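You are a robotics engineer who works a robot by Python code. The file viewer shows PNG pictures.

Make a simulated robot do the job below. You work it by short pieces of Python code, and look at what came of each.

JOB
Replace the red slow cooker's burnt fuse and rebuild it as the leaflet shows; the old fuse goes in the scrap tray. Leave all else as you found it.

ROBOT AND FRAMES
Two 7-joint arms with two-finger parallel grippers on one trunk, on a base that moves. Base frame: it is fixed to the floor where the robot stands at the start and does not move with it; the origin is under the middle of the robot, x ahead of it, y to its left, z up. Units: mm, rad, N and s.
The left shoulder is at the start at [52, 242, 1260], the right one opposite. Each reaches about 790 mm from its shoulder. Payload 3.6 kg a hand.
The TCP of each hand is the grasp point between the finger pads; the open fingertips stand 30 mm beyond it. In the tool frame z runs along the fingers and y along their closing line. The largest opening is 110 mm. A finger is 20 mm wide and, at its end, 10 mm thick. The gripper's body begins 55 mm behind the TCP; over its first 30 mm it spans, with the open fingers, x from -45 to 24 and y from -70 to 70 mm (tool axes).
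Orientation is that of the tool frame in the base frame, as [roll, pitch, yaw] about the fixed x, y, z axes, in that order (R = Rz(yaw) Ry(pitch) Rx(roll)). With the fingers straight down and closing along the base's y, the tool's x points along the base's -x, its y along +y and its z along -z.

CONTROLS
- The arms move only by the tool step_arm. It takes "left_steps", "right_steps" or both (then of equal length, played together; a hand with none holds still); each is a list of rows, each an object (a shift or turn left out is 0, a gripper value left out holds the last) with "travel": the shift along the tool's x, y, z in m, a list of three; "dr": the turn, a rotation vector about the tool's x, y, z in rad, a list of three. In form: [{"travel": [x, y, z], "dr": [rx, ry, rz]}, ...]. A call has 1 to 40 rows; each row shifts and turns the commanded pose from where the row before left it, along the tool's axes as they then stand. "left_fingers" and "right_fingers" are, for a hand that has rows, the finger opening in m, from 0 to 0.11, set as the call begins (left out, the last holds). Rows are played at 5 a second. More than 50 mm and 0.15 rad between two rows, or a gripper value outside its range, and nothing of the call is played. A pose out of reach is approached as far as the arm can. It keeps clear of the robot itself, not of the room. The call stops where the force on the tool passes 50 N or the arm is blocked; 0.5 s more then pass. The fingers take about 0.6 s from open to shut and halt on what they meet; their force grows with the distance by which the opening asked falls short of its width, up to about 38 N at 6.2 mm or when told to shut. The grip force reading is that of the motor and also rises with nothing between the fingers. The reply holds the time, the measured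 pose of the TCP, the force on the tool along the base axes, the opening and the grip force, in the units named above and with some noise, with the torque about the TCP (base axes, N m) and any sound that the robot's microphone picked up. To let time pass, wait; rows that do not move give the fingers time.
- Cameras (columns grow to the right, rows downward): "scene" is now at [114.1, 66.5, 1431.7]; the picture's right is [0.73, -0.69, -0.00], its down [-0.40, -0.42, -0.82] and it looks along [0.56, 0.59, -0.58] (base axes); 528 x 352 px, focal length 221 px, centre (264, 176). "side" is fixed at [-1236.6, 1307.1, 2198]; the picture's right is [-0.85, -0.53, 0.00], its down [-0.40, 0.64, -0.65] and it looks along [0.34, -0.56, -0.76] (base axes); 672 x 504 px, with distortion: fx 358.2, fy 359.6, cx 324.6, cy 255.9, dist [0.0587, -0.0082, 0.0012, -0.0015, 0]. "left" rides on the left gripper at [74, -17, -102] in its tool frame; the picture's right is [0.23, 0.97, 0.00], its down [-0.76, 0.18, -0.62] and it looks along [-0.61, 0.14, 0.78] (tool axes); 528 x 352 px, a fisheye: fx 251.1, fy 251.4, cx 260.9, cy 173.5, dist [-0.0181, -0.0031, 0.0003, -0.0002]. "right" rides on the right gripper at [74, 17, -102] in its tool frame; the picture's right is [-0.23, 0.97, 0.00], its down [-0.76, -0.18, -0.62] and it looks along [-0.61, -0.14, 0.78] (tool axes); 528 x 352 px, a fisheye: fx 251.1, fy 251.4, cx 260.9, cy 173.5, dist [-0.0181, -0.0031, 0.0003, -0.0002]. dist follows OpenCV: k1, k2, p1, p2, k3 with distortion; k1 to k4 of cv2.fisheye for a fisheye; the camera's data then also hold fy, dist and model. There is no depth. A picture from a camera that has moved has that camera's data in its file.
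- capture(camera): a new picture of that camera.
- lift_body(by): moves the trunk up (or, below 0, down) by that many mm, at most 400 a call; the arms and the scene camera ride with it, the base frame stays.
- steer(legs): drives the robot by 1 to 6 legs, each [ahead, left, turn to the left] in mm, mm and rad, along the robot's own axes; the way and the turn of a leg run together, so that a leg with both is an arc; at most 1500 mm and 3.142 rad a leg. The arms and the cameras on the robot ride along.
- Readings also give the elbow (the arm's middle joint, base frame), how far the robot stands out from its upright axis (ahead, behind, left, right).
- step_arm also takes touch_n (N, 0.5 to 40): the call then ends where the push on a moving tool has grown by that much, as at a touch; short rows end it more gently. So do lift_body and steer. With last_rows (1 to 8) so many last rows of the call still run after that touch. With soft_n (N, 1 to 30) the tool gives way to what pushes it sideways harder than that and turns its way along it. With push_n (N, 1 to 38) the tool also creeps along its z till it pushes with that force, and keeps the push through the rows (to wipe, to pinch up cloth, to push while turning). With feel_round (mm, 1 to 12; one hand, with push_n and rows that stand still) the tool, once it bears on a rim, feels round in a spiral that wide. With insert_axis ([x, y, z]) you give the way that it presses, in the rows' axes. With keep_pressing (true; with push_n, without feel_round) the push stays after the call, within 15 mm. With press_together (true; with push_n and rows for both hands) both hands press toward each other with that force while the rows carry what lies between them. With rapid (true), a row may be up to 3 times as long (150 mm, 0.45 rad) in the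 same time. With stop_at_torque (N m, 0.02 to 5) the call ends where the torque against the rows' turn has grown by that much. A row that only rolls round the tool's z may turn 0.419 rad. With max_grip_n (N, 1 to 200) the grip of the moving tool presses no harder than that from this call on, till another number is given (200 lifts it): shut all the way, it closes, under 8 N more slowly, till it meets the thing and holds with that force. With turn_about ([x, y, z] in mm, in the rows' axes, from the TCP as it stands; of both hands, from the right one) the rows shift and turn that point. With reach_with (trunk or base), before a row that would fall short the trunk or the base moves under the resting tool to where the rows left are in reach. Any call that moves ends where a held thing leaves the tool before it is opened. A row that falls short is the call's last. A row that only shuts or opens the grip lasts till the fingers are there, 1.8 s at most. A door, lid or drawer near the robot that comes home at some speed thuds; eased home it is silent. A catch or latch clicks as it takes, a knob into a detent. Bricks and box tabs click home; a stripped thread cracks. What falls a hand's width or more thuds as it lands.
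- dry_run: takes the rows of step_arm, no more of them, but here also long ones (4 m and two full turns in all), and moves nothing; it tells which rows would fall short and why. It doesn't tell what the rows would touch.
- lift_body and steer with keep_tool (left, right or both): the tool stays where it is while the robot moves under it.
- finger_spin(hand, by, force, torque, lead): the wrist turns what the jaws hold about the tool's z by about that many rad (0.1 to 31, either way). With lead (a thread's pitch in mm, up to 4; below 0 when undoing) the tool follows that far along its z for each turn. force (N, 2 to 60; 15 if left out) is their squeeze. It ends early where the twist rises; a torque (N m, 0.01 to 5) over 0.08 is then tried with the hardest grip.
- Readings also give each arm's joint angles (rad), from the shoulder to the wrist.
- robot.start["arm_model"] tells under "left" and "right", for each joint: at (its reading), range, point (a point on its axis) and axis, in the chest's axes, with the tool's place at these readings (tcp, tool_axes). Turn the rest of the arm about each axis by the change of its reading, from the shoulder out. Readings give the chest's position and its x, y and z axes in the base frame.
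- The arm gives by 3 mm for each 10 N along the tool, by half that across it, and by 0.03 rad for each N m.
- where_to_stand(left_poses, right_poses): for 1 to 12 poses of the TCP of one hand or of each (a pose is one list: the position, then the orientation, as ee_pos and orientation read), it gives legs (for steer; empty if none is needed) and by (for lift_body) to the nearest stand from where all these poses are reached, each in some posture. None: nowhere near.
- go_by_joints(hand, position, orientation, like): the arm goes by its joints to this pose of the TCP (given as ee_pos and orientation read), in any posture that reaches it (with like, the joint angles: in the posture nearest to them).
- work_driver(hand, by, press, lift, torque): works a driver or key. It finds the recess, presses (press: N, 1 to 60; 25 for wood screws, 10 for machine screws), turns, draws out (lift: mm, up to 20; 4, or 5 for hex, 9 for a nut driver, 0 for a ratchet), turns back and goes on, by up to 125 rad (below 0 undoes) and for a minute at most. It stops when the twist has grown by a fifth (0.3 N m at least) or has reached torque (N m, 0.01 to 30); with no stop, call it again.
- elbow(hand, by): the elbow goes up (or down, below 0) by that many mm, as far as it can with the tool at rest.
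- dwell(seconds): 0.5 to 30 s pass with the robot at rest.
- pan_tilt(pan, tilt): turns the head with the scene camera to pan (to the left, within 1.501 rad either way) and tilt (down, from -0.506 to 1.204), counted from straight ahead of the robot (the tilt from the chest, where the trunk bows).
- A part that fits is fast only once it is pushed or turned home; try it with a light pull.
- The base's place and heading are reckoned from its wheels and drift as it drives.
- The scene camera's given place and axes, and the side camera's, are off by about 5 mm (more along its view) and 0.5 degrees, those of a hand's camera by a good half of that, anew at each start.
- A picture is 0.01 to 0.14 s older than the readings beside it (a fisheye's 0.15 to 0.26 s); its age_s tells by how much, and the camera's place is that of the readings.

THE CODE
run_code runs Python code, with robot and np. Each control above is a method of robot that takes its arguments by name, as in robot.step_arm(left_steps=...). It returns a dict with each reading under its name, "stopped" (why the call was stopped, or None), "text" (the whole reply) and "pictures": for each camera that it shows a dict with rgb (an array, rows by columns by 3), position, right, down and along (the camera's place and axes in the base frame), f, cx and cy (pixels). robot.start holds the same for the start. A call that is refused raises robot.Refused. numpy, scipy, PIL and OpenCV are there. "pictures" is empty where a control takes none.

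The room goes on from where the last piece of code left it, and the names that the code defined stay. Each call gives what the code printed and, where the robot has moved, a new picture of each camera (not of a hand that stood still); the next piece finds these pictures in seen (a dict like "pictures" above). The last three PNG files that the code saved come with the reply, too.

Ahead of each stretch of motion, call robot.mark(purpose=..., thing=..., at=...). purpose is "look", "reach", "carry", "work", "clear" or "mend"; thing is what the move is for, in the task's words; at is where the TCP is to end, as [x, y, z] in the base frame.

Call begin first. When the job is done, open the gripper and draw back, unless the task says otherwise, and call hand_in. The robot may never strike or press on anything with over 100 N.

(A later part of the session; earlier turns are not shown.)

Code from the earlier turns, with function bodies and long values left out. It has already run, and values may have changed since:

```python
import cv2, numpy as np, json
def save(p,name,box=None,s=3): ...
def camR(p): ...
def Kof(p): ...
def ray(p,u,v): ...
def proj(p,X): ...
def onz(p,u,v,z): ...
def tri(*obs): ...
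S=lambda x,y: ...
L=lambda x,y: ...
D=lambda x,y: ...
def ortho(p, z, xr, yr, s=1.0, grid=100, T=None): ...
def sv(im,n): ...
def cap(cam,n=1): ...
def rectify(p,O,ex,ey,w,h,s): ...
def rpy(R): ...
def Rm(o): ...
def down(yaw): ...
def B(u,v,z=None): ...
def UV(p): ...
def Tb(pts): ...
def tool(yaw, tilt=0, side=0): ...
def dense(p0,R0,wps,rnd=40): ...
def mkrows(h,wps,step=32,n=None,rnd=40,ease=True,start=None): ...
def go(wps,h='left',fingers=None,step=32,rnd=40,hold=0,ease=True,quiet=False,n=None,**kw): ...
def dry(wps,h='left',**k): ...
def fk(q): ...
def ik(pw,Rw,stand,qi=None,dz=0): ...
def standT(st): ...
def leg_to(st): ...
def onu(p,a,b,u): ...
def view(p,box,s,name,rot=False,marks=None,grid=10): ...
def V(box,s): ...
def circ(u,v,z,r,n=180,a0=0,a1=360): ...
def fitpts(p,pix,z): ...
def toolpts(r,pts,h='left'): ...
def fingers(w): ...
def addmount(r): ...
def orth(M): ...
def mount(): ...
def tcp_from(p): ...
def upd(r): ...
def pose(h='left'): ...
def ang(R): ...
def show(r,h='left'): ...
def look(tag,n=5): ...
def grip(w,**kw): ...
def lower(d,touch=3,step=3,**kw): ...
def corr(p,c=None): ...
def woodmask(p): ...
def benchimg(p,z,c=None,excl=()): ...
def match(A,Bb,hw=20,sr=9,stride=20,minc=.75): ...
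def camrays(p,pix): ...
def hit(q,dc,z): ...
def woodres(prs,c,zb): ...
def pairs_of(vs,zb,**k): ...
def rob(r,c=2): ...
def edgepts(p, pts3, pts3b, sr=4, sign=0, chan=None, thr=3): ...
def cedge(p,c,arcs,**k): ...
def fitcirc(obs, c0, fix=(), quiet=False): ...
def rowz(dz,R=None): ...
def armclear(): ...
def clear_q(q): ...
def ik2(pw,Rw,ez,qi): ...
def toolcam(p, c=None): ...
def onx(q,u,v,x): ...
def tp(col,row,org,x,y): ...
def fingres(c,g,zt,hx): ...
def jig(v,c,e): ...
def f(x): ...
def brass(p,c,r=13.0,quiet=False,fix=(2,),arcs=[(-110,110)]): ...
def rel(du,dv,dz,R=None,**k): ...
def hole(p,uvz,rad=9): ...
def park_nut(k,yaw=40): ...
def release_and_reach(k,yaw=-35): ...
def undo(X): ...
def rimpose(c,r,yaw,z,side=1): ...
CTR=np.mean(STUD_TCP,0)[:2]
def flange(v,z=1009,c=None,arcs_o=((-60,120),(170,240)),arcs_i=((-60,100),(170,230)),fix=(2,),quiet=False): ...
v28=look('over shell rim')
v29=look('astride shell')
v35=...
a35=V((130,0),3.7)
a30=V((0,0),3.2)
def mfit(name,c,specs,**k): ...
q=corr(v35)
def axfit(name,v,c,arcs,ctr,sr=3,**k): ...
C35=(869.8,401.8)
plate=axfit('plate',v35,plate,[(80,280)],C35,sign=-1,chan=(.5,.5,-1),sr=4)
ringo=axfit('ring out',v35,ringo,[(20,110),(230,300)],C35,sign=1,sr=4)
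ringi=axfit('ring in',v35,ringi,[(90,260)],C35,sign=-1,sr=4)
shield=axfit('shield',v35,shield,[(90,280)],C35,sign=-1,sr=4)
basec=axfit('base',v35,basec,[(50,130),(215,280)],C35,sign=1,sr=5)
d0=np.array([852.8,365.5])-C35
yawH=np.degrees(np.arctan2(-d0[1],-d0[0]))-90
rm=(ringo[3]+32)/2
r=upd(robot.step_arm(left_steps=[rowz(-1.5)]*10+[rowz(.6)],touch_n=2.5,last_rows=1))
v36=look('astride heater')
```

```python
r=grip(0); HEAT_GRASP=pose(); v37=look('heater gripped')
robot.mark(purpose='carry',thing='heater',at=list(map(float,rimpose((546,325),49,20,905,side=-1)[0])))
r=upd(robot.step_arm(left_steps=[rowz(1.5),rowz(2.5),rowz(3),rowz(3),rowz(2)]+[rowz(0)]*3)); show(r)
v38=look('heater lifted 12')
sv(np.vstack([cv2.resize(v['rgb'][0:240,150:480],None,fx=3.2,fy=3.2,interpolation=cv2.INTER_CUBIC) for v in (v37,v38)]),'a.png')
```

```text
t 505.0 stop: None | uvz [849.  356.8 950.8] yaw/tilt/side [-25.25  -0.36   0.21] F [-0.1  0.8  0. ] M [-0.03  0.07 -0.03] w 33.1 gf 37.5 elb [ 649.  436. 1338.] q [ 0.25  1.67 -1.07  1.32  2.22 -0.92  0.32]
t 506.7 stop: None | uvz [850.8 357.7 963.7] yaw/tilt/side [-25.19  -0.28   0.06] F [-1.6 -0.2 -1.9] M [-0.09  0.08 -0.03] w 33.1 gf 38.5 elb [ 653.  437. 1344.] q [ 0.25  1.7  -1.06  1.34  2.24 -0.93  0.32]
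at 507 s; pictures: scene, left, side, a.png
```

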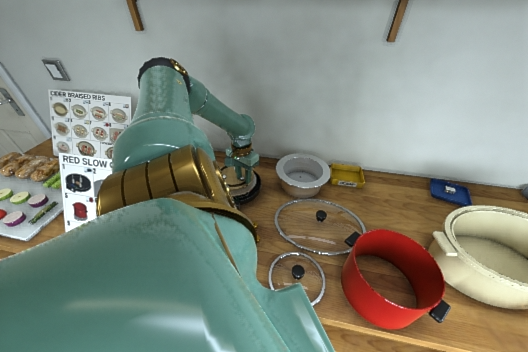

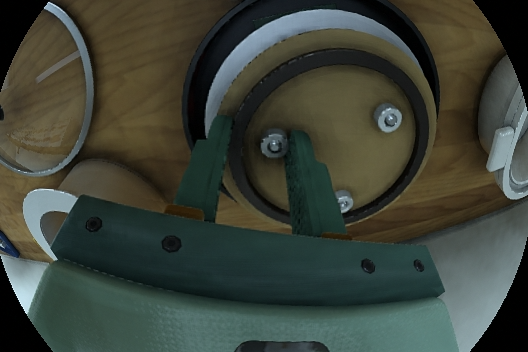

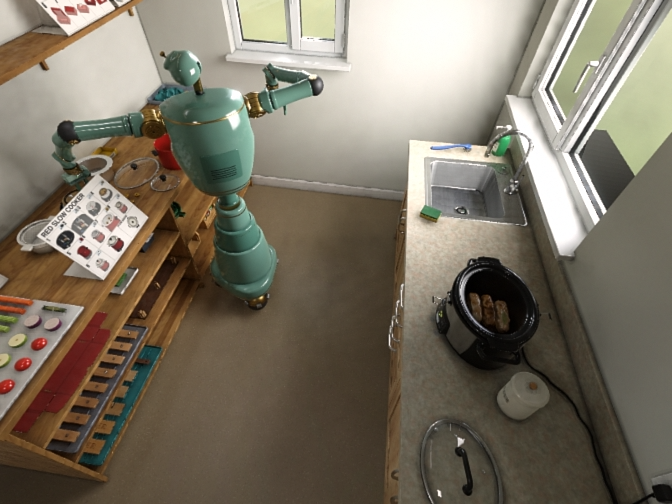

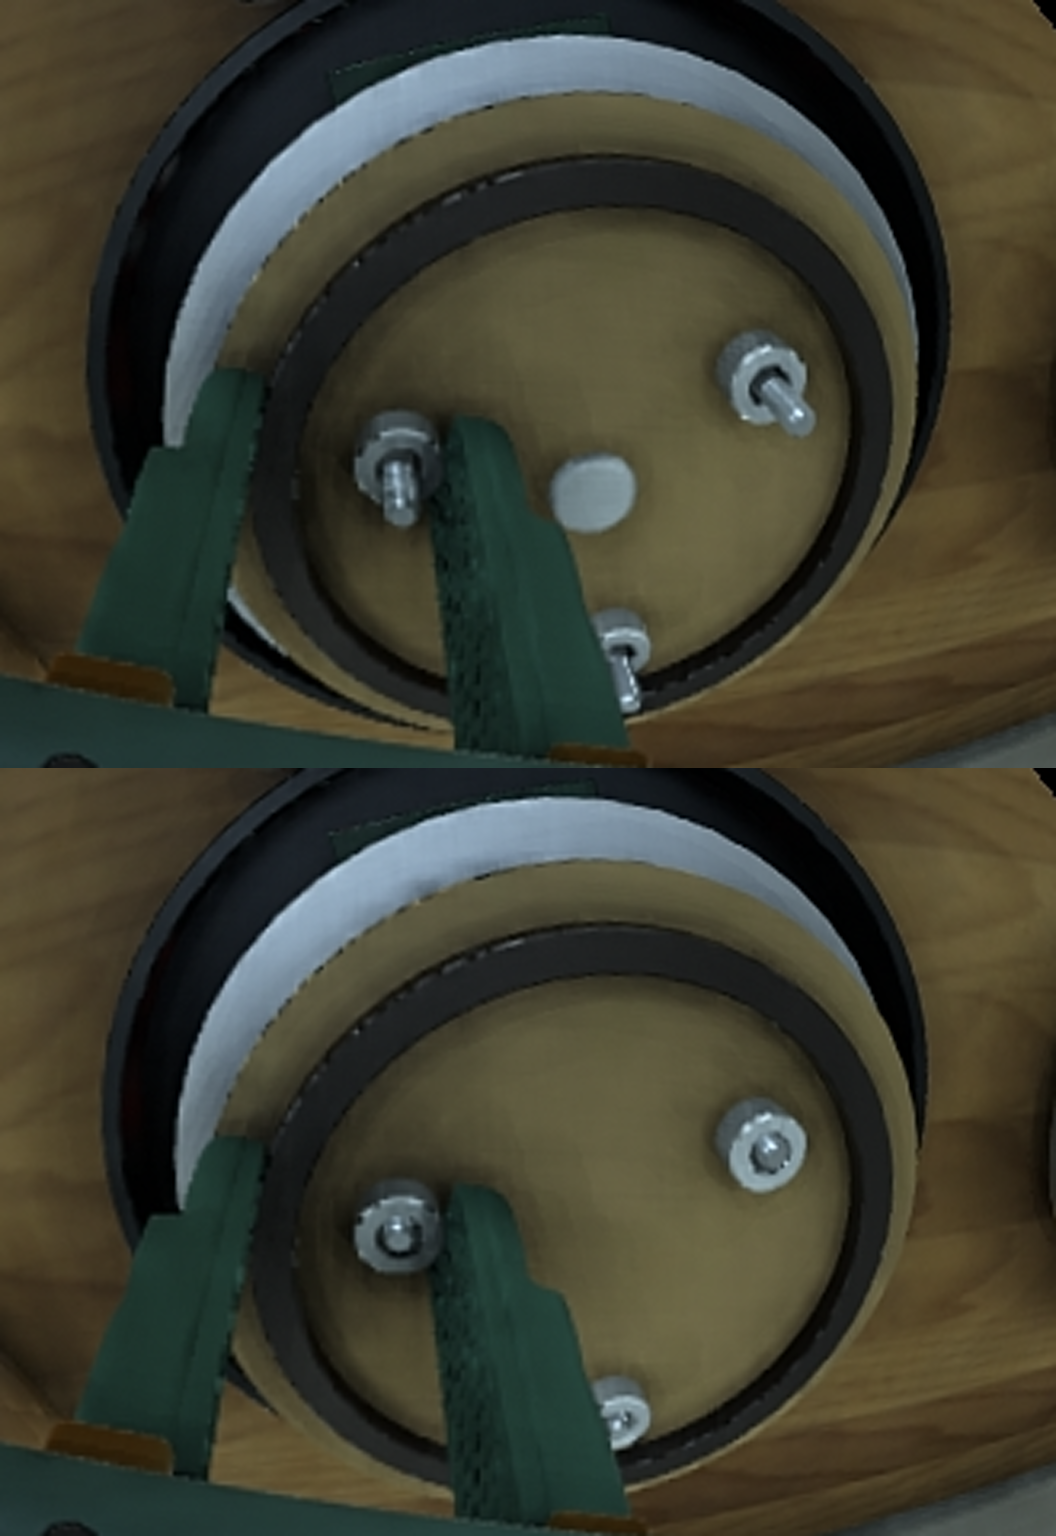

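```python
p,R=pose()
r=upd(robot.step_arm(left_steps=[rowz(2),rowz(4),rowz(6),rowz(7),rowz(7),rowz(7),rowz(5)]+[rowz(0)]*2)); show(r)
v39=look('heater lifted 50')
HS=(546,322)
wp=[rimpose((740,315),49,0,1000,side=-1),rimpose((620,318),49,15,945,side=-1),rimpose(HS,49,20,935,side=-1),rimpose(HS,49,20,915,side=-1)]
d=dry(wp+[rimpose(HS,49,20,895,side=-1)],step=25)
save(v39,'a.png',(130,0,528,260),3.7)
```

```text
t 508.8 stop: None | uvz [851.2 356.8 999.4] yaw/tilt/side [-25.12  -0.27   0.08] F [-0.5 -0.4 -2.6] M [-0.12  0.02 -0.03] w 33.1 gf 37.8 elb [ 647.  442. 1375.] q [ 0.27  1.8  -1.06  1.41  2.29 -0.97  0.34]
every row is in reach
at 509 s; pictures: scene, left, side, a.png
```

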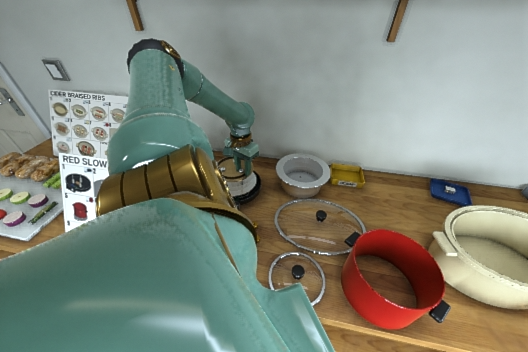

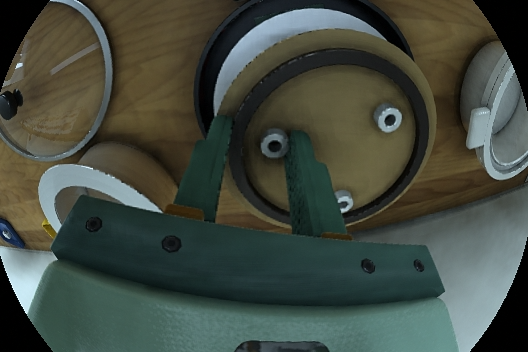

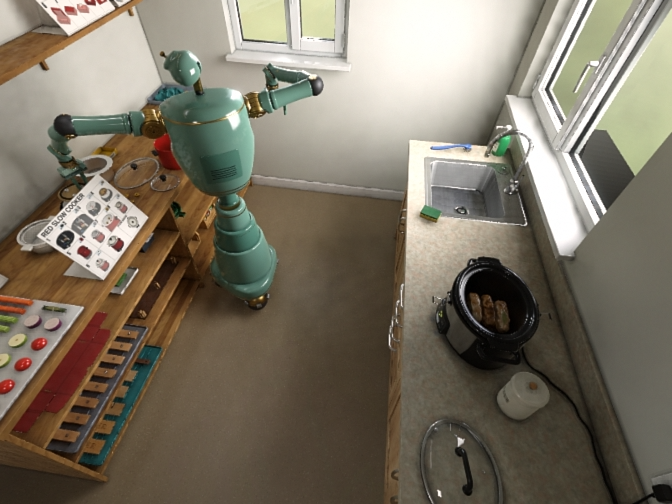

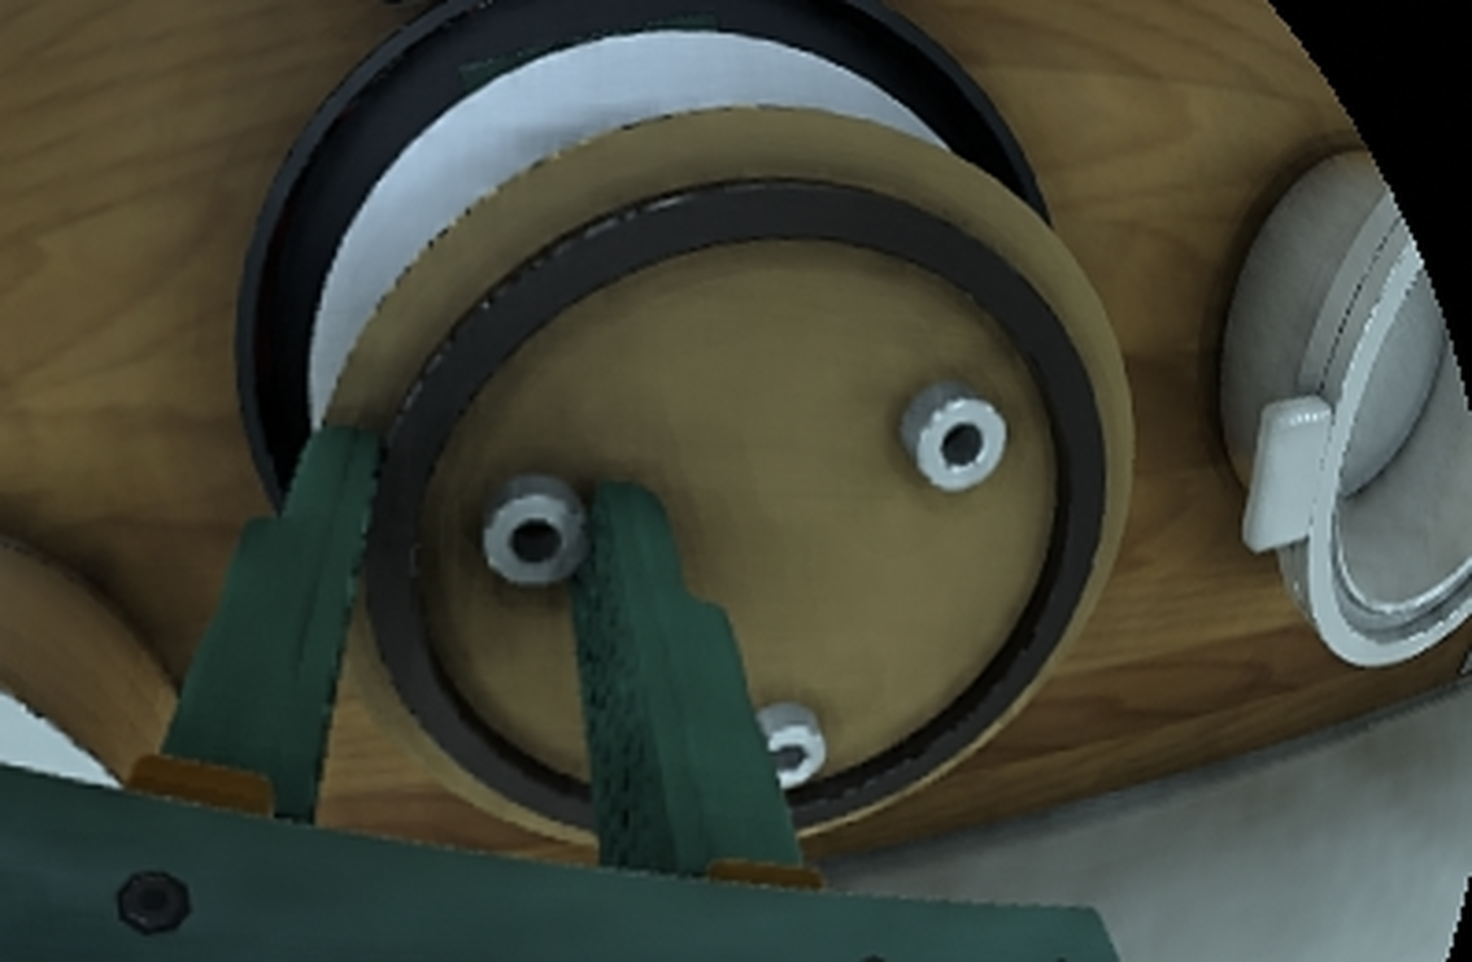

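```python
r=go(wp,step=25,hold=1); print(armclear())
if r['stopped'] is None and abs(UV(pose()[0])[2]-915)<4:
    r=lower(24,touch=3,step=2)
v40=look('heater down')
```

```text
t 512.7 stop: None | uvz [561.  275.3 916.2] yaw/tilt/side [20.23  0.1  -0.01] F [-0.4  0.6 -2.5] M [-0.09 -0.01 -0.03] w 33.1 gf 38.2 elb [ 652.  437. 1330.] q [-0.02  1.66 -1.1   2.35  0.82 -0.9   2.77]
107
t 514.9 stop: stopped in row 8 (left hand): the force on the tool changed by as much as was asked; the commanded pose now lies on the row's line, as far along as the tool got | uvz [562.3 274.9 904. ] yaw/tilt/side [20.13  0.15  0.1 ] F [ 0.4  0.2 -2.2] M [-0.12 -0.01 -0.01] w 33.1 gf 38.3 elb [ 649.  437. 1315.] q [-0.02  1.62 -1.1   2.31  0.81 -0.91  2.76]
  >> stopped in row 8 (left hand): the force on the tool changed by as much as was asked; the commanded pose now lies on the row's line, as far along as the tool got
at 515 s; pictures: scene, left, side
```

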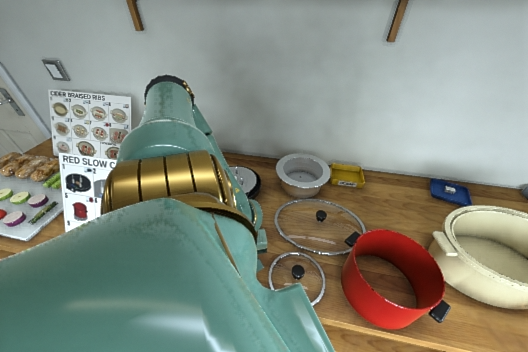

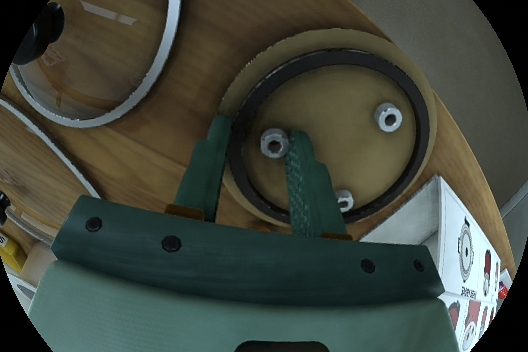

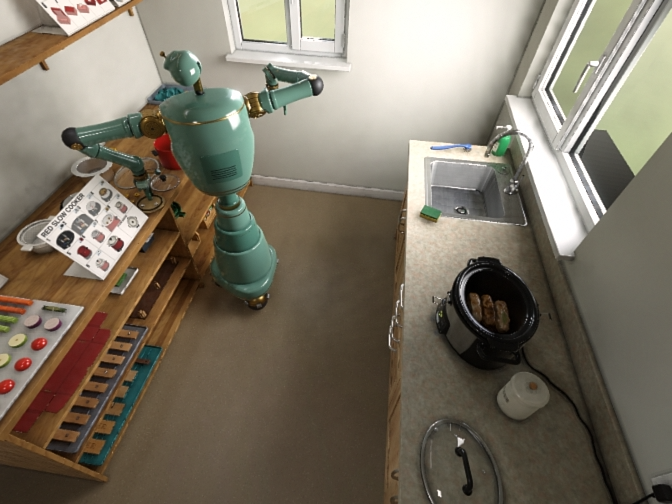

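```python
r=upd(robot.step_arm(left_steps=[rowz(-1.5)]+[rowz(0)]*2)); show(r)
robot.mark(purpose='clear',thing='heater',at=list(map(float,pose()[0]+[0,0,30])))
r=grip(43); HEAT_SET=pose(); v41=look('heater released')
p,R=pose()
wp=[(p+[0,0,30],R),(B(640,300,950),tool(15)),(B(780,360,1000),tool(5)),(B(*CTR,990),tool(3.5))]
d=dry(wp)
if 'every row' in d['text']:
    robot.mark(purpose='reach',thing='shield',at=list(map(float,B(*CTR,942))))
    r=go(wp,hold=2,rnd=25); v42=look('over shield')
    save(v42,'a.png',(100,0,430,230),4.4)
```

```text
t 515.5 stop: None | uvz [562.1 275.4 903.7] yaw/tilt/side [20.15  0.12  0.18] F [ 0.3 -0.6  1.8] M [ 0.1   0.07 -0.04] w 33.1 gf 38.3 elb [ 649.  437. 1315.] q [-0.03  1.62 -1.1   2.31  0.81 -0.91  2.76]
t 516.5 stop: None | uvz [562.5 275.3 903.5] yaw/tilt/side [20.13  0.12  0.12] F [ 0.   0.5 -0.3] M [ 0.01 -0.    0.07] w 42.6 gf 0.1 elb [ 649.  437. 1315.] q [-0.03  1.62 -1.1   2.31  0.81 -0.91  2.76]
every row is in reach
t 519.8 stop: None | uvz [869.3 400.4 987.8] yaw/tilt/side [ 3.26  0.29 -0.28] F [-0.1  0.4 -0.3] M [-0.04 -0.    0.03] w 42.6 gf 0.1 elb [ 649.  440. 1362.] q [ 0.21  1.76 -1.1   1.23  2.48 -0.94  0.58]
at 520 s; pictures: scene, left, side, a.png
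```

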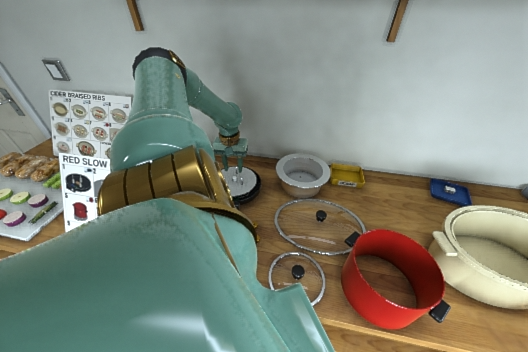

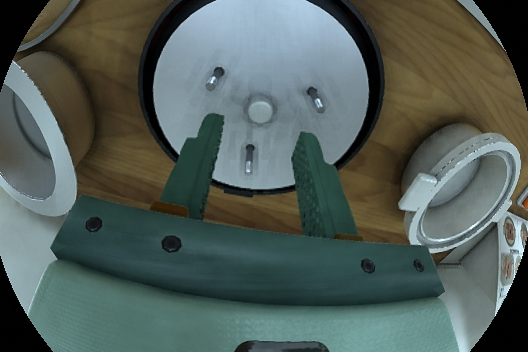

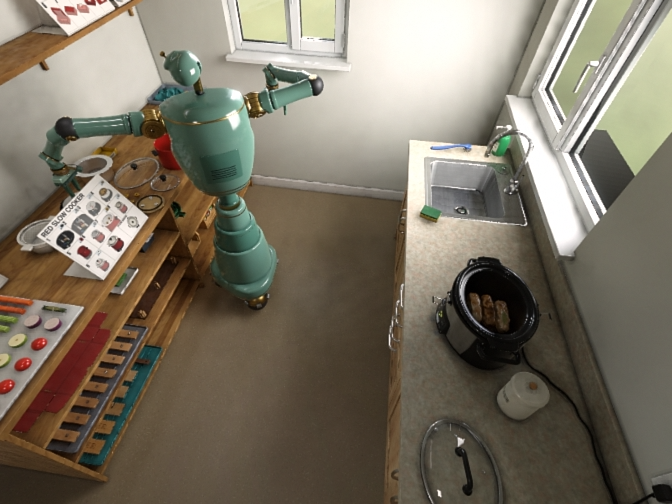

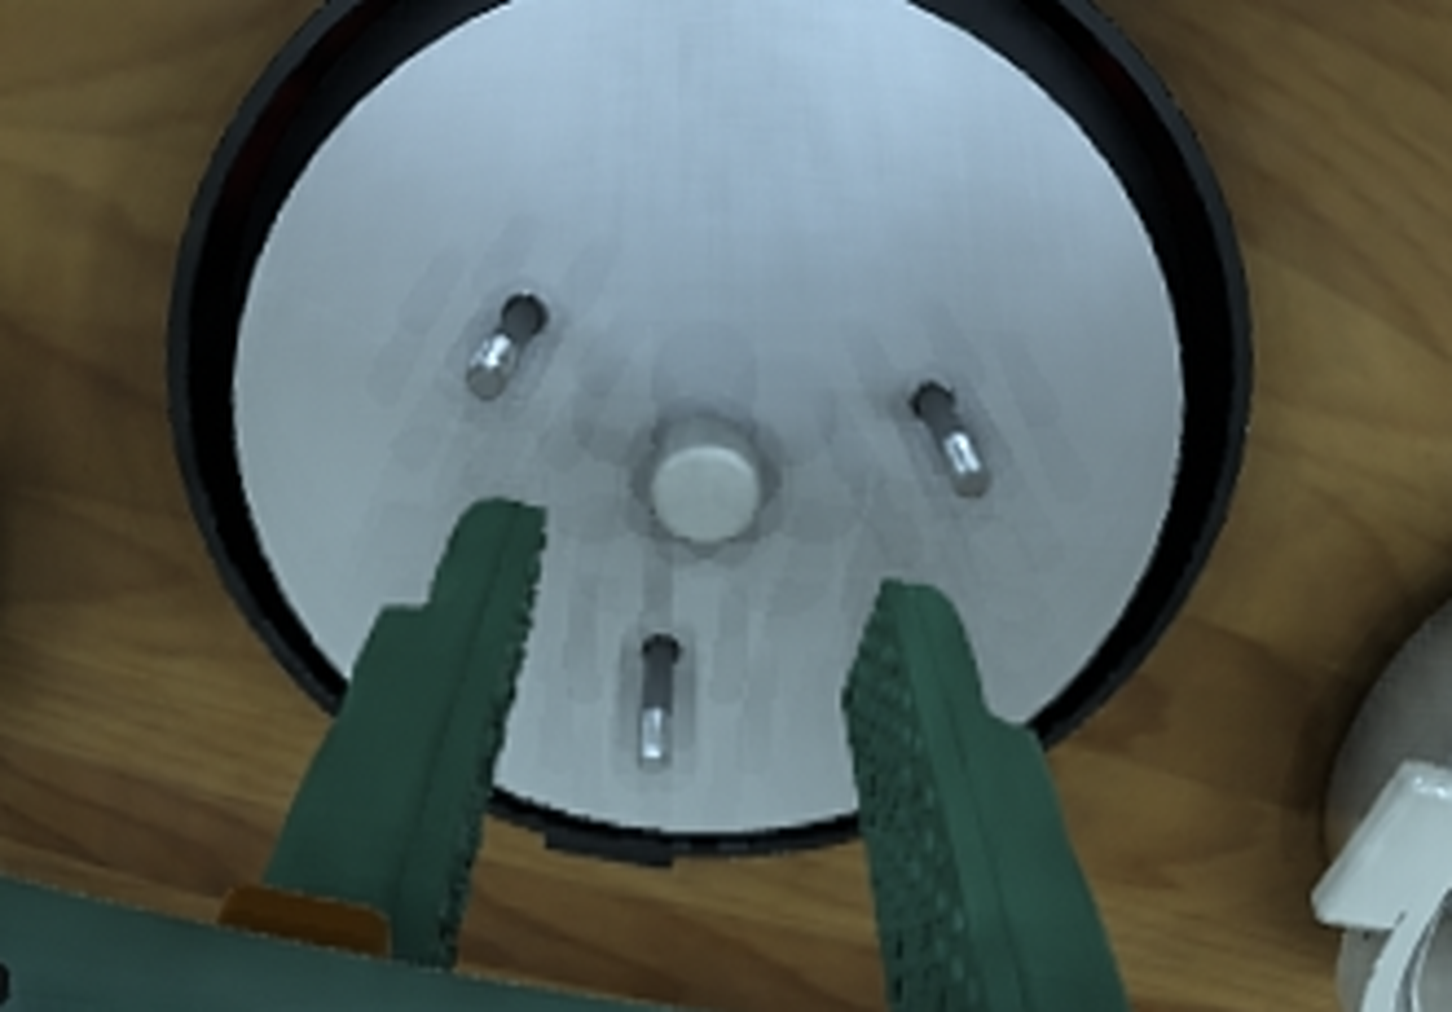

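```python
a42=V((100,0),4.4); q=corr(v42)
def tripod(q,px,z0,r=40.0):
    f=lambda z: np.array([UV(onz(q,*p,z))[:2] for p in px])
    g=lambda z: np.linalg.norm(f(z)-f(z).mean(0),axis=1).mean()-r
    z=z0
    for i in range(5): z-=g(z)/((g(z+.5)-g(z-.5)))
    X=f(z); c=X.mean(0); an=np.degrees(np.arctan2(*(X-c).T[::-1])); rot=((an+60)%120-60)
    print('z %.1f'%z,'centre',c.round(2),'radii',np.linalg.norm(X-c,axis=1).round(2),'angles',rot.round(2)); return z,c,rot.mean()
tripod(q,[a42(524,314),a42(932,401),a42(661,649)],910)
tripod(q,[a42(486,381),a42(972,482),a42(653,758)],944)
sh=(870,401,910,85.4)
for it in range(2): sh=fitcirc([(v42,cedge(v42,sh,[(-15,15),(60,135),(235,310)],sign=-1,sr=4))],sh,fix=(2,),quiet=it==0)
for z in (922,924): print(UV(onz(q,*a42(705,494),z)))
```

```text
z 908.9 centre [870.1  400.27] radii [40.09 40.04 39.87] angles [3.87 3.55 3.79]
z 941.9 centre [870.43 400.45] radii [40.1  40.17 39.73] angles [4.14 3.49 3.72]
[869.97 400.26 910.    84.91] n 70 mad 0.12
[870.583 400.405 922.   ]
[869.69 400.17 924.  ]
at 520 s; pictures: none, as the robot has not moved
```

```python
r=go([(B(870.1,400.3,941.5),tool(3.7))],fingers=28,step=15,hold=1)
v43=look('astride knob')
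r=grip(0); SHIELD_GRASP=pose(); v44=look('shield gripped')
robot.mark(purpose='carry',thing='shield',at=list(map(float,B(552,322,915))))
r=upd(robot.step_arm(left_steps=[rowz(1.5),rowz(3),rowz(4),rowz(4),rowz(2.5)]+[rowz(0)]*3)); show(r)
v45=look('shield lifted 15')
sv(np.vstack([cv2.resize(v['rgb'][20:250,100:430],None,fx=3.2,fy=3.2,interpolation=cv2.INTER_CUBIC) for v in (v44,v45)]),'a.png')
```

```text
t 521.3 stop: None | uvz [869.9 401.  940.9] yaw/tilt/side [3.75 0.04 0.13] F [ 0.4  0.2 -0.2] M [ 0.02 -0.01  0.01] w 27.5 gf 0.0 elb [ 653.  433. 1324.] q [ 0.2   1.62 -1.08  1.12  2.41 -0.92  0.58]
t 521.9 stop: None | uvz [869.9 400.3 941.3] yaw/tilt/side [ 3.79 -0.16  0.14] F [ 0.9 -0.8  0.7] M [-0.02  0.06  0.03] w 16.6 gf 38.0 elb [ 654.  435. 1320.] q [ 0.2   1.62 -1.08  1.11  2.41 -0.94  0.58]
t 523.6 stop: None | uvz [869.9 400.3 956.6] yaw/tilt/side [ 3.75 -0.23  0.21] F [-0.1  0.4 -2.4] M [-0.02 -0.    0.02] w 16.6 gf 37.6 elb [ 655.  436. 1335.] q [ 0.2   1.66 -1.08  1.15  2.43 -0.94  0.59]
at 524 s; pictures: scene, left, side, a.png
```

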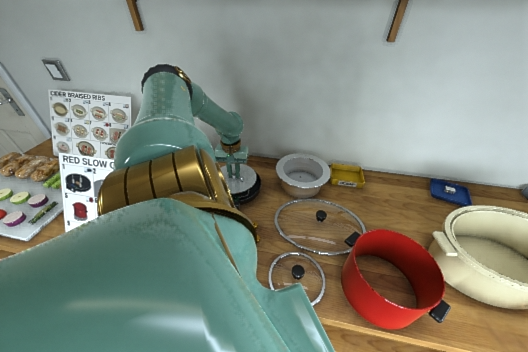

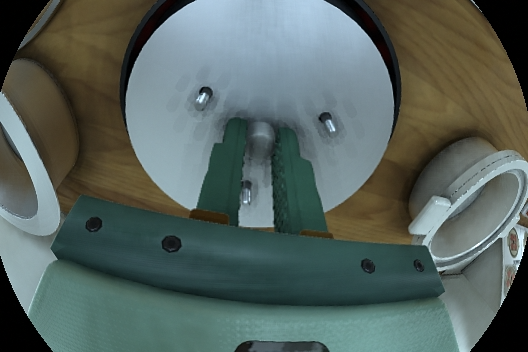

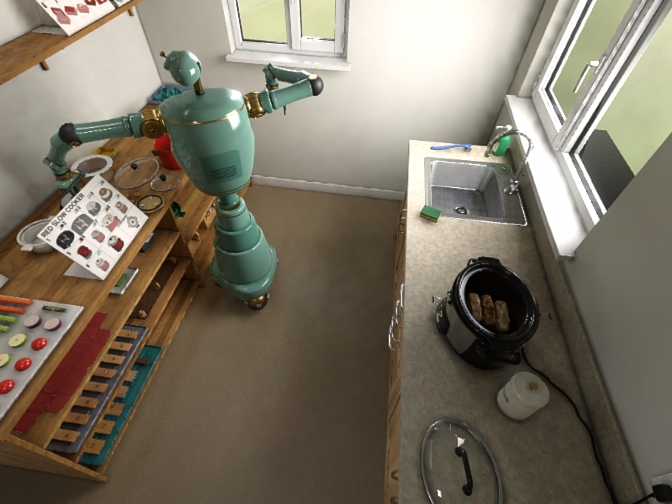

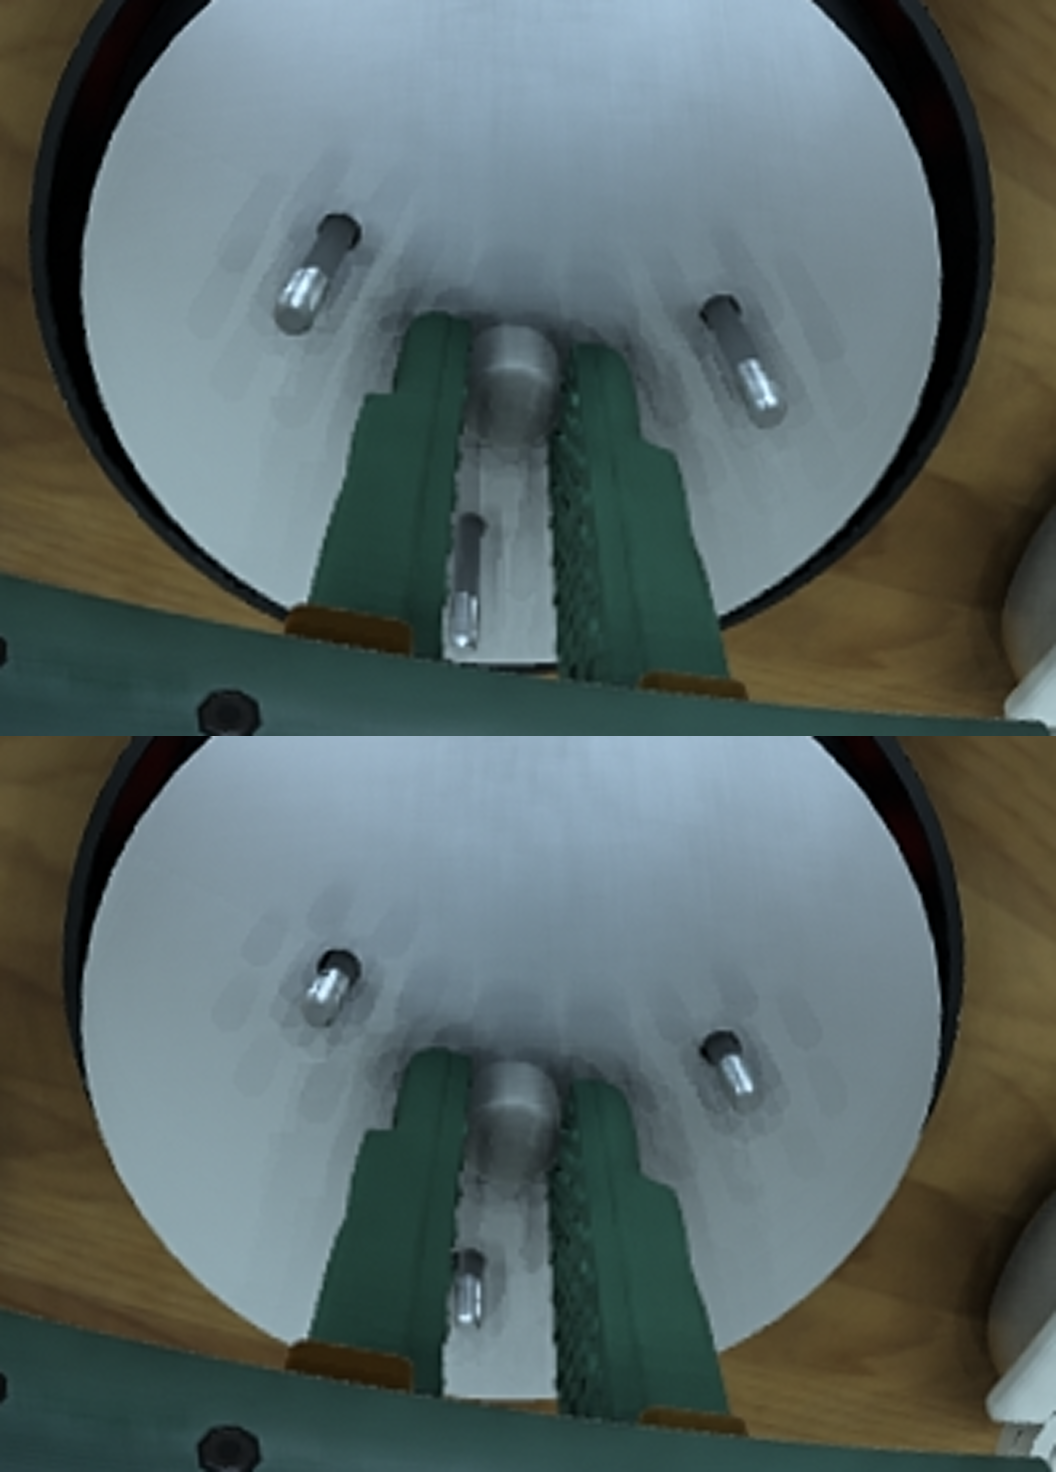

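```python
r=upd(robot.step_arm(left_steps=[rowz(2),rowz(4),rowz(6),rowz(7),rowz(7),rowz(6),rowz(3)]+[rowz(0)]*2)); show(r)
v46=look('shield lifted 50')
wp=[(B(745,315,992),tool(3.7)),(B(630,316,945),tool(3.7)),(B(549,318,932),tool(3.7)),(B(549,318,924),tool(3.7))]
d=dry(wp+[(B(549,318,905),tool(3.7))],step=25)
if 'every row' in d['text']:
    r=go(wp,step=25,hold=1); print(armclear())
    if r['stopped'] is None and np.linalg.norm(UV(pose()[0])-[549,318,924])<5:
        r=lower(18,touch=2.5,step=1.5)
v47=look('shield down')
```

```text
t 525.5 stop: None | uvz [870.6 400.8 991.4] yaw/tilt/side [ 3.78 -0.14  0.2 ] F [-0.2  0.1 -1.9] M [-0.02 -0.    0.  ] w 16.6 gf 38.3 elb [ 648.  441. 1362.] q [ 0.21  1.76 -1.09  1.22  2.47 -0.97  0.6 ]
every row is in reach
t 529.5 stop: None | uvz [547.9 318.1 924.6] yaw/tilt/side [ 3.84 -0.16  0.26] F [-0.1  0.4 -2.2] M [ 0.02 -0.04  0.01] w 16.6 gf 37.7 elb [ 650.  442. 1353.] q [ 0.08  1.75 -1.36  2.4   0.6  -0.79  2.57]
107
t 531.5 stop: stopped in row 8 (left hand): the force on the tool changed by as much as was asked; the commanded pose now lies on the row's line, as far along as the tool got | uvz [548.3 316.3 915.9] yaw/tilt/side [ 3.66 -0.14  0.15] F [-0.1 -0.5 -2.9] M [-0.01  0.   -0.01] w 16.6 gf 38.2 elb [ 649.  443. 1348.] q [ 0.08  1.72 -1.36  2.37  0.6  -0.79  2.57]
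  >> stopped in row 8 (left hand): the force on the tool changed by as much as was asked; the commanded pose now lies on the row's line, as far along as the tool got
at 532 s; pictures: scene, left, side
```

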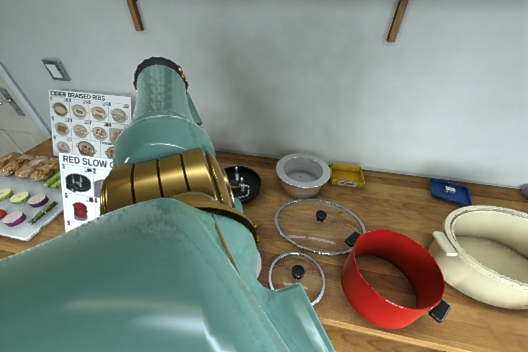

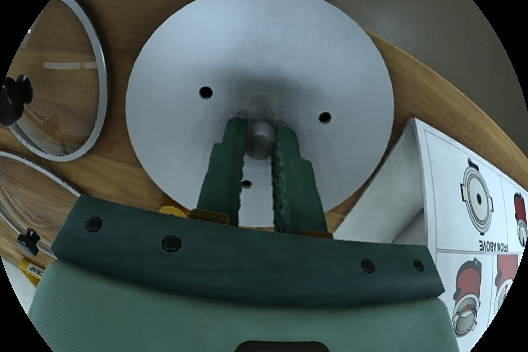

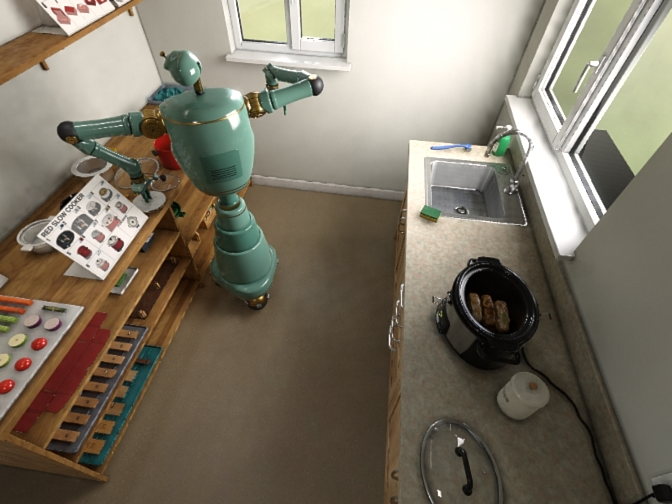

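```python
r=upd(robot.step_arm(left_steps=[rowz(-1.5)]+[rowz(0)]*2)); show(r)
robot.mark(purpose='clear',thing='shield',at=list(map(float,pose()[0]+[0,0,25])))
r=grip(30); SHIELD_SET=pose(); v48=look('shield released')
p,R=pose()
wp=[(p+[0,0,22],R),(B(640,310,950),tool(10)),(B(780,360,1000),tool(50)),(B(*CTR,990),tool(93.7))]
d=dry(wp+[(B(*CTR,905),tool(93.7))])
if 'every row' in d['text']:
    robot.mark(purpose='reach',thing='burnt fuse',at=list(map(float,B(*CTR,915))))
    r=go(wp,hold=2,rnd=22); v49=look('over old fuse')
    save(v49,'a.png',(120,0,400,200),5.2)
```

```text
t 532.2 stop: None | uvz [548.2 316.3 916.5] yaw/tilt/side [ 3.76 -0.16  0.07] F [-0.1 -0.4 -1. ] M [-0.09 -0.04  0.01] w 16.6 gf 38.3 elb [ 649.  443. 1349.] q [ 0.08  1.72 -1.36  2.37  0.59 -0.79  2.58]
t 532.8 stop: None | uvz [548.3 316.8 915.4] yaw/tilt/side [ 3.71 -0.21  0.09] F [ 0.3 -0.9  0.3] M [ 0.02  0.01 -0.02] w 29.7 gf 0.1 elb [ 649.  441. 1346.] q [ 0.08  1.72 -1.36  2.37  0.59 -0.79  2.58]
every row is in reach
t 537.6 stop: None | uvz [870.4 400.1 990.8] yaw/tilt/side [93.73 -0.27 -0.  ] F [-0.8 -0.2  0. ] M [-0.01  0.01 -0.05] w 29.7 gf 0.1 elb [ 655.  430. 1371.] q [-0.01  1.79 -0.96  1.22  2.58 -0.91  2.09]
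at 538 s; pictures: scene, left, side, a.png
```

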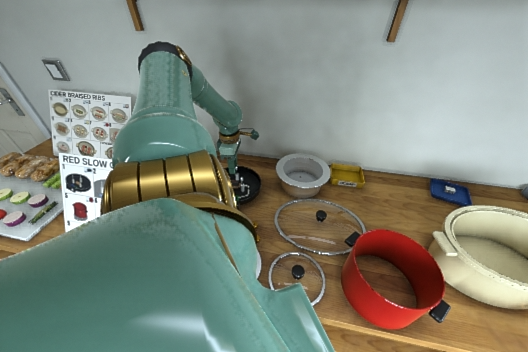

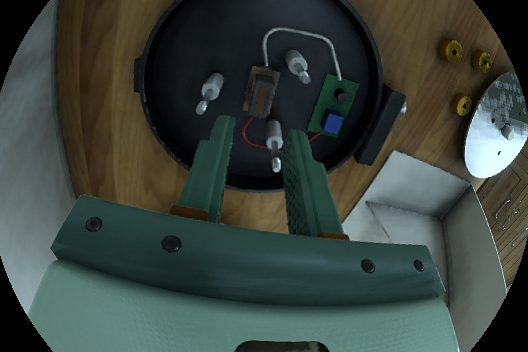

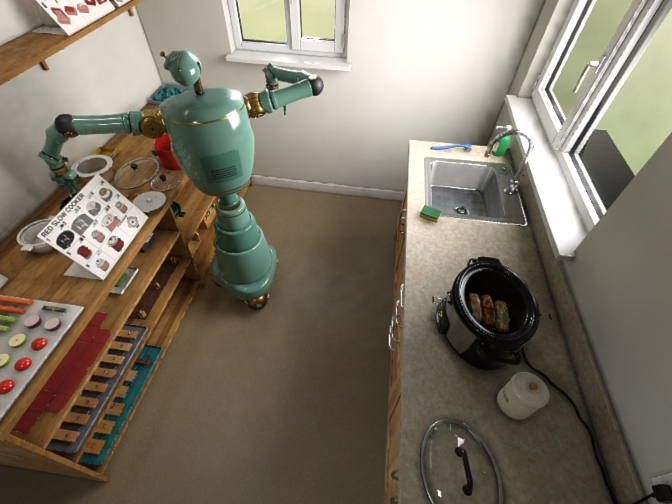

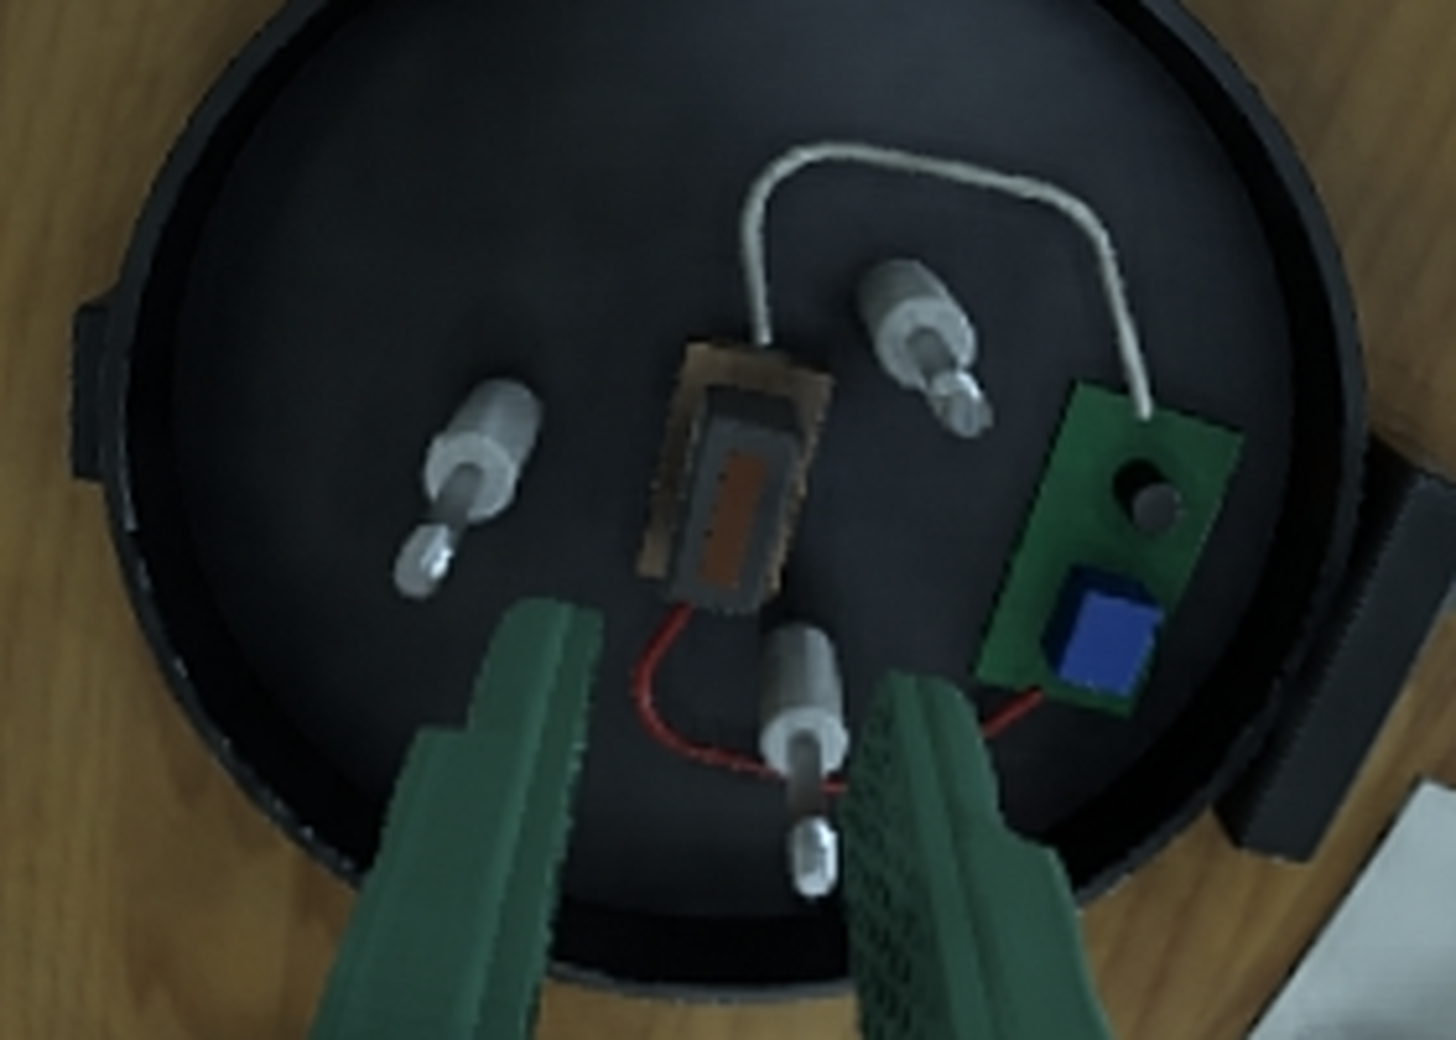

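```python
a49=V((120,0),5.2); q=corr(v49)
tripod(q,[a49(926,341),a49(805,742),a49(470,475)],907)
tripod(q,[a49(966,416),a49(811,880),a49(416,577)],942)
for z in (896,900,904):
    print(z,[UV(onz(q,*a49(*p),z))[:2].round(1).tolist() for p in [(704,422),(797,432),(760,610),(666,598)]], UV(onz(q,*a49(735,521),z)).round(1))
for z in (880,884,888):
    print('sock',z,[UV(onz(q,*a49(*p),z))[:2].round(1).tolist() for p in [(686,345),(835,378),(637,574)]], [UV(onz(q,*a49(*p),z))[:2].round(1).tolist() for p in [(706,386),(793,402)]])
im=ortho(q,900,(830,915),(350,450),12,grid=10,T=Tb); sv(np.clip(im*1.8,0,255).astype(np.uint8),'a.png')
```

```text
z 905.7 centre [870.01 399.39] radii [39.98 39.98 40.03] angles [3.72 3.8  3.76]
z 942.5 centre [870.29 399.79] radii [40.18 39.97 39.85] angles [3.65 3.28 3.74]
896 [[878.1, 387.9], [864.1, 385.4], [860.4, 416.3], [875.6, 418.5]] [868.8 402.4 896. ]
900 [[878.3, 386.7], [864.6, 384.2], [861.0, 414.5], [875.9, 416.7]] [869.3 400.9 900. ]
904 [[878.6, 385.5], [865.2, 383.1], [861.7, 412.7], [876.3, 414.8]] [869.7 399.4 904. ]
sock 880 [[883.5, 380.7], [858.9, 379.1], [880.5, 422.8]] [[878.5, 386.6], [864.1, 385.2]]
sock 884 [[883.7, 379.7], [859.5, 378.2], [880.7, 421.0]] [[878.7, 385.5], [864.6, 384.1]]
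sock 888 [[883.8, 378.8], [860.1, 377.2], [880.9, 419.2]] [[878.9, 384.4], [865.1, 383.0]]
at 538 s; pictures: a.png
```

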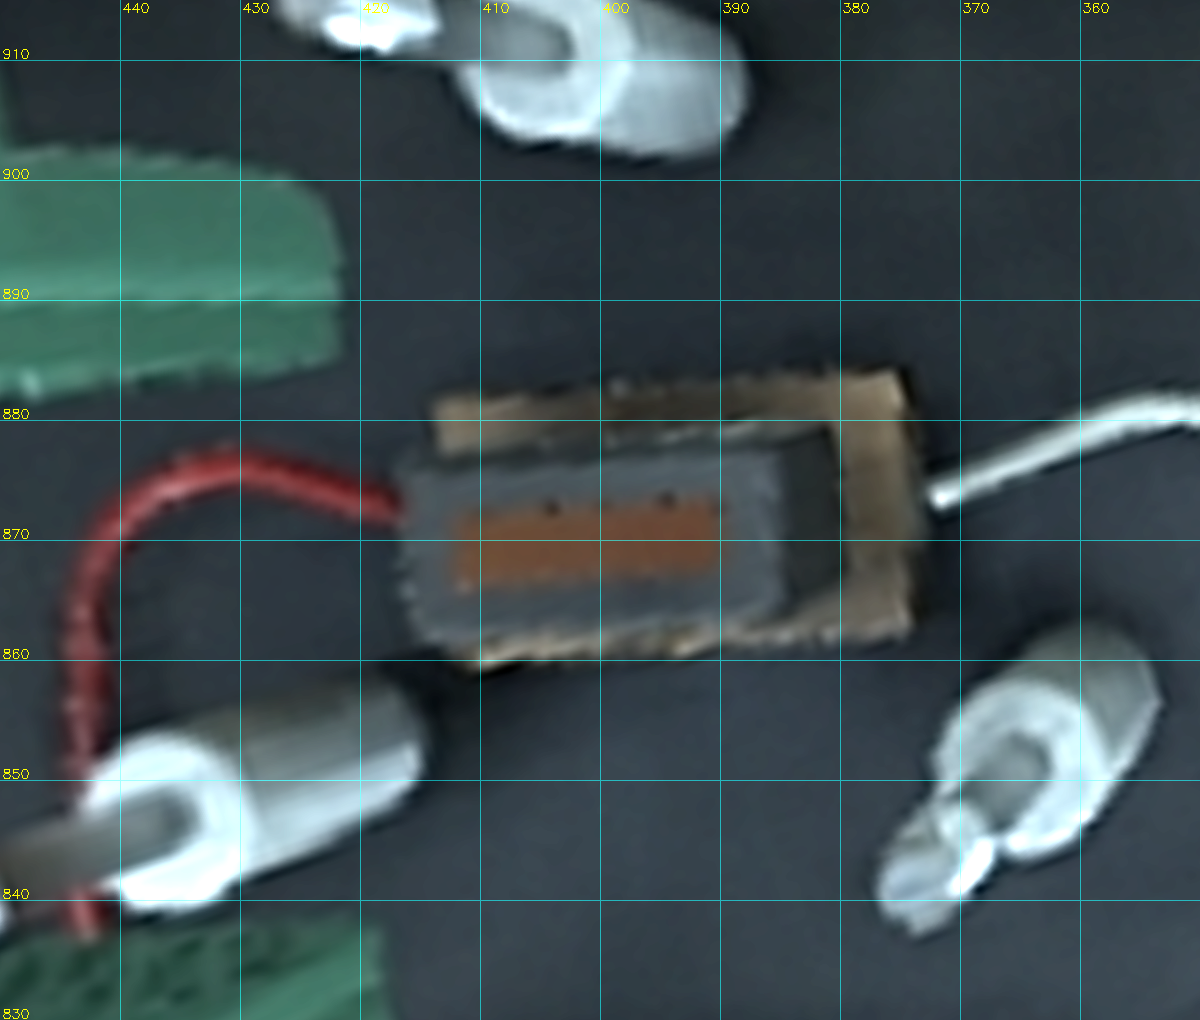

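```python
r=go([(B(869.9,399.5,919),tool(93.7))],fingers=28,step=18,hold=1)
v50=look('astride old fuse')
r=grip(0); FUSE_GRASP=pose(); v51=look('old fuse gripped')
robot.mark(purpose='work',thing='burnt fuse',at=list(map(float,FUSE_GRASP[0]+[0,0,15])))
r=upd(robot.step_arm(left_steps=[rowz(1)]*4+[rowz(0)]*3)); show(r)
v52=look('old fuse pulled 4')
sv(np.clip(np.vstack([cv2.resize(v['rgb'][20:240,100:440],None,fx=3.2,fy=3.2,interpolation=cv2.INTER_CUBIC) for v in (v51,v52)])*1.5,0,255).astype(np.uint8),'a.png')
```

```text
t 539.2 stop: None | uvz [871.4 399.5 919.7] yaw/tilt/side [93.73  0.33 -0.28] F [ 0.1  0.2 -0.4] M [0.   0.01 0.  ] w 28.3 gf 0.0 elb [ 655.  431. 1301.] q [-0.01  1.55 -0.85  1.05  2.36 -0.93  2.15]
t 539.7 stop: None | uvz [870.9 399.3 919.8] yaw/tilt/side [93.74  0.36 -0.38] F [0.2 1.1 1.5] M [-0.01 -0.05  0.  ] w 14.8 gf 37.9 elb [ 655.  431. 1301.] q [-0.02  1.56 -0.86  1.06  2.36 -0.92  2.15]
t 541.2 stop: None | uvz [871.6 399.3 921. ] yaw/tilt/side [93.77  0.26 -0.18] F [-0.9  0.2 -5.9] M [-0.03  0.07  0.03] w 14.8 gf 38.0 elb [ 653.  434. 1302.] q [-0.02  1.56 -0.86  1.06  2.37 -0.92  2.15]
at 541 s; pictures: scene, left, side, a.png
```

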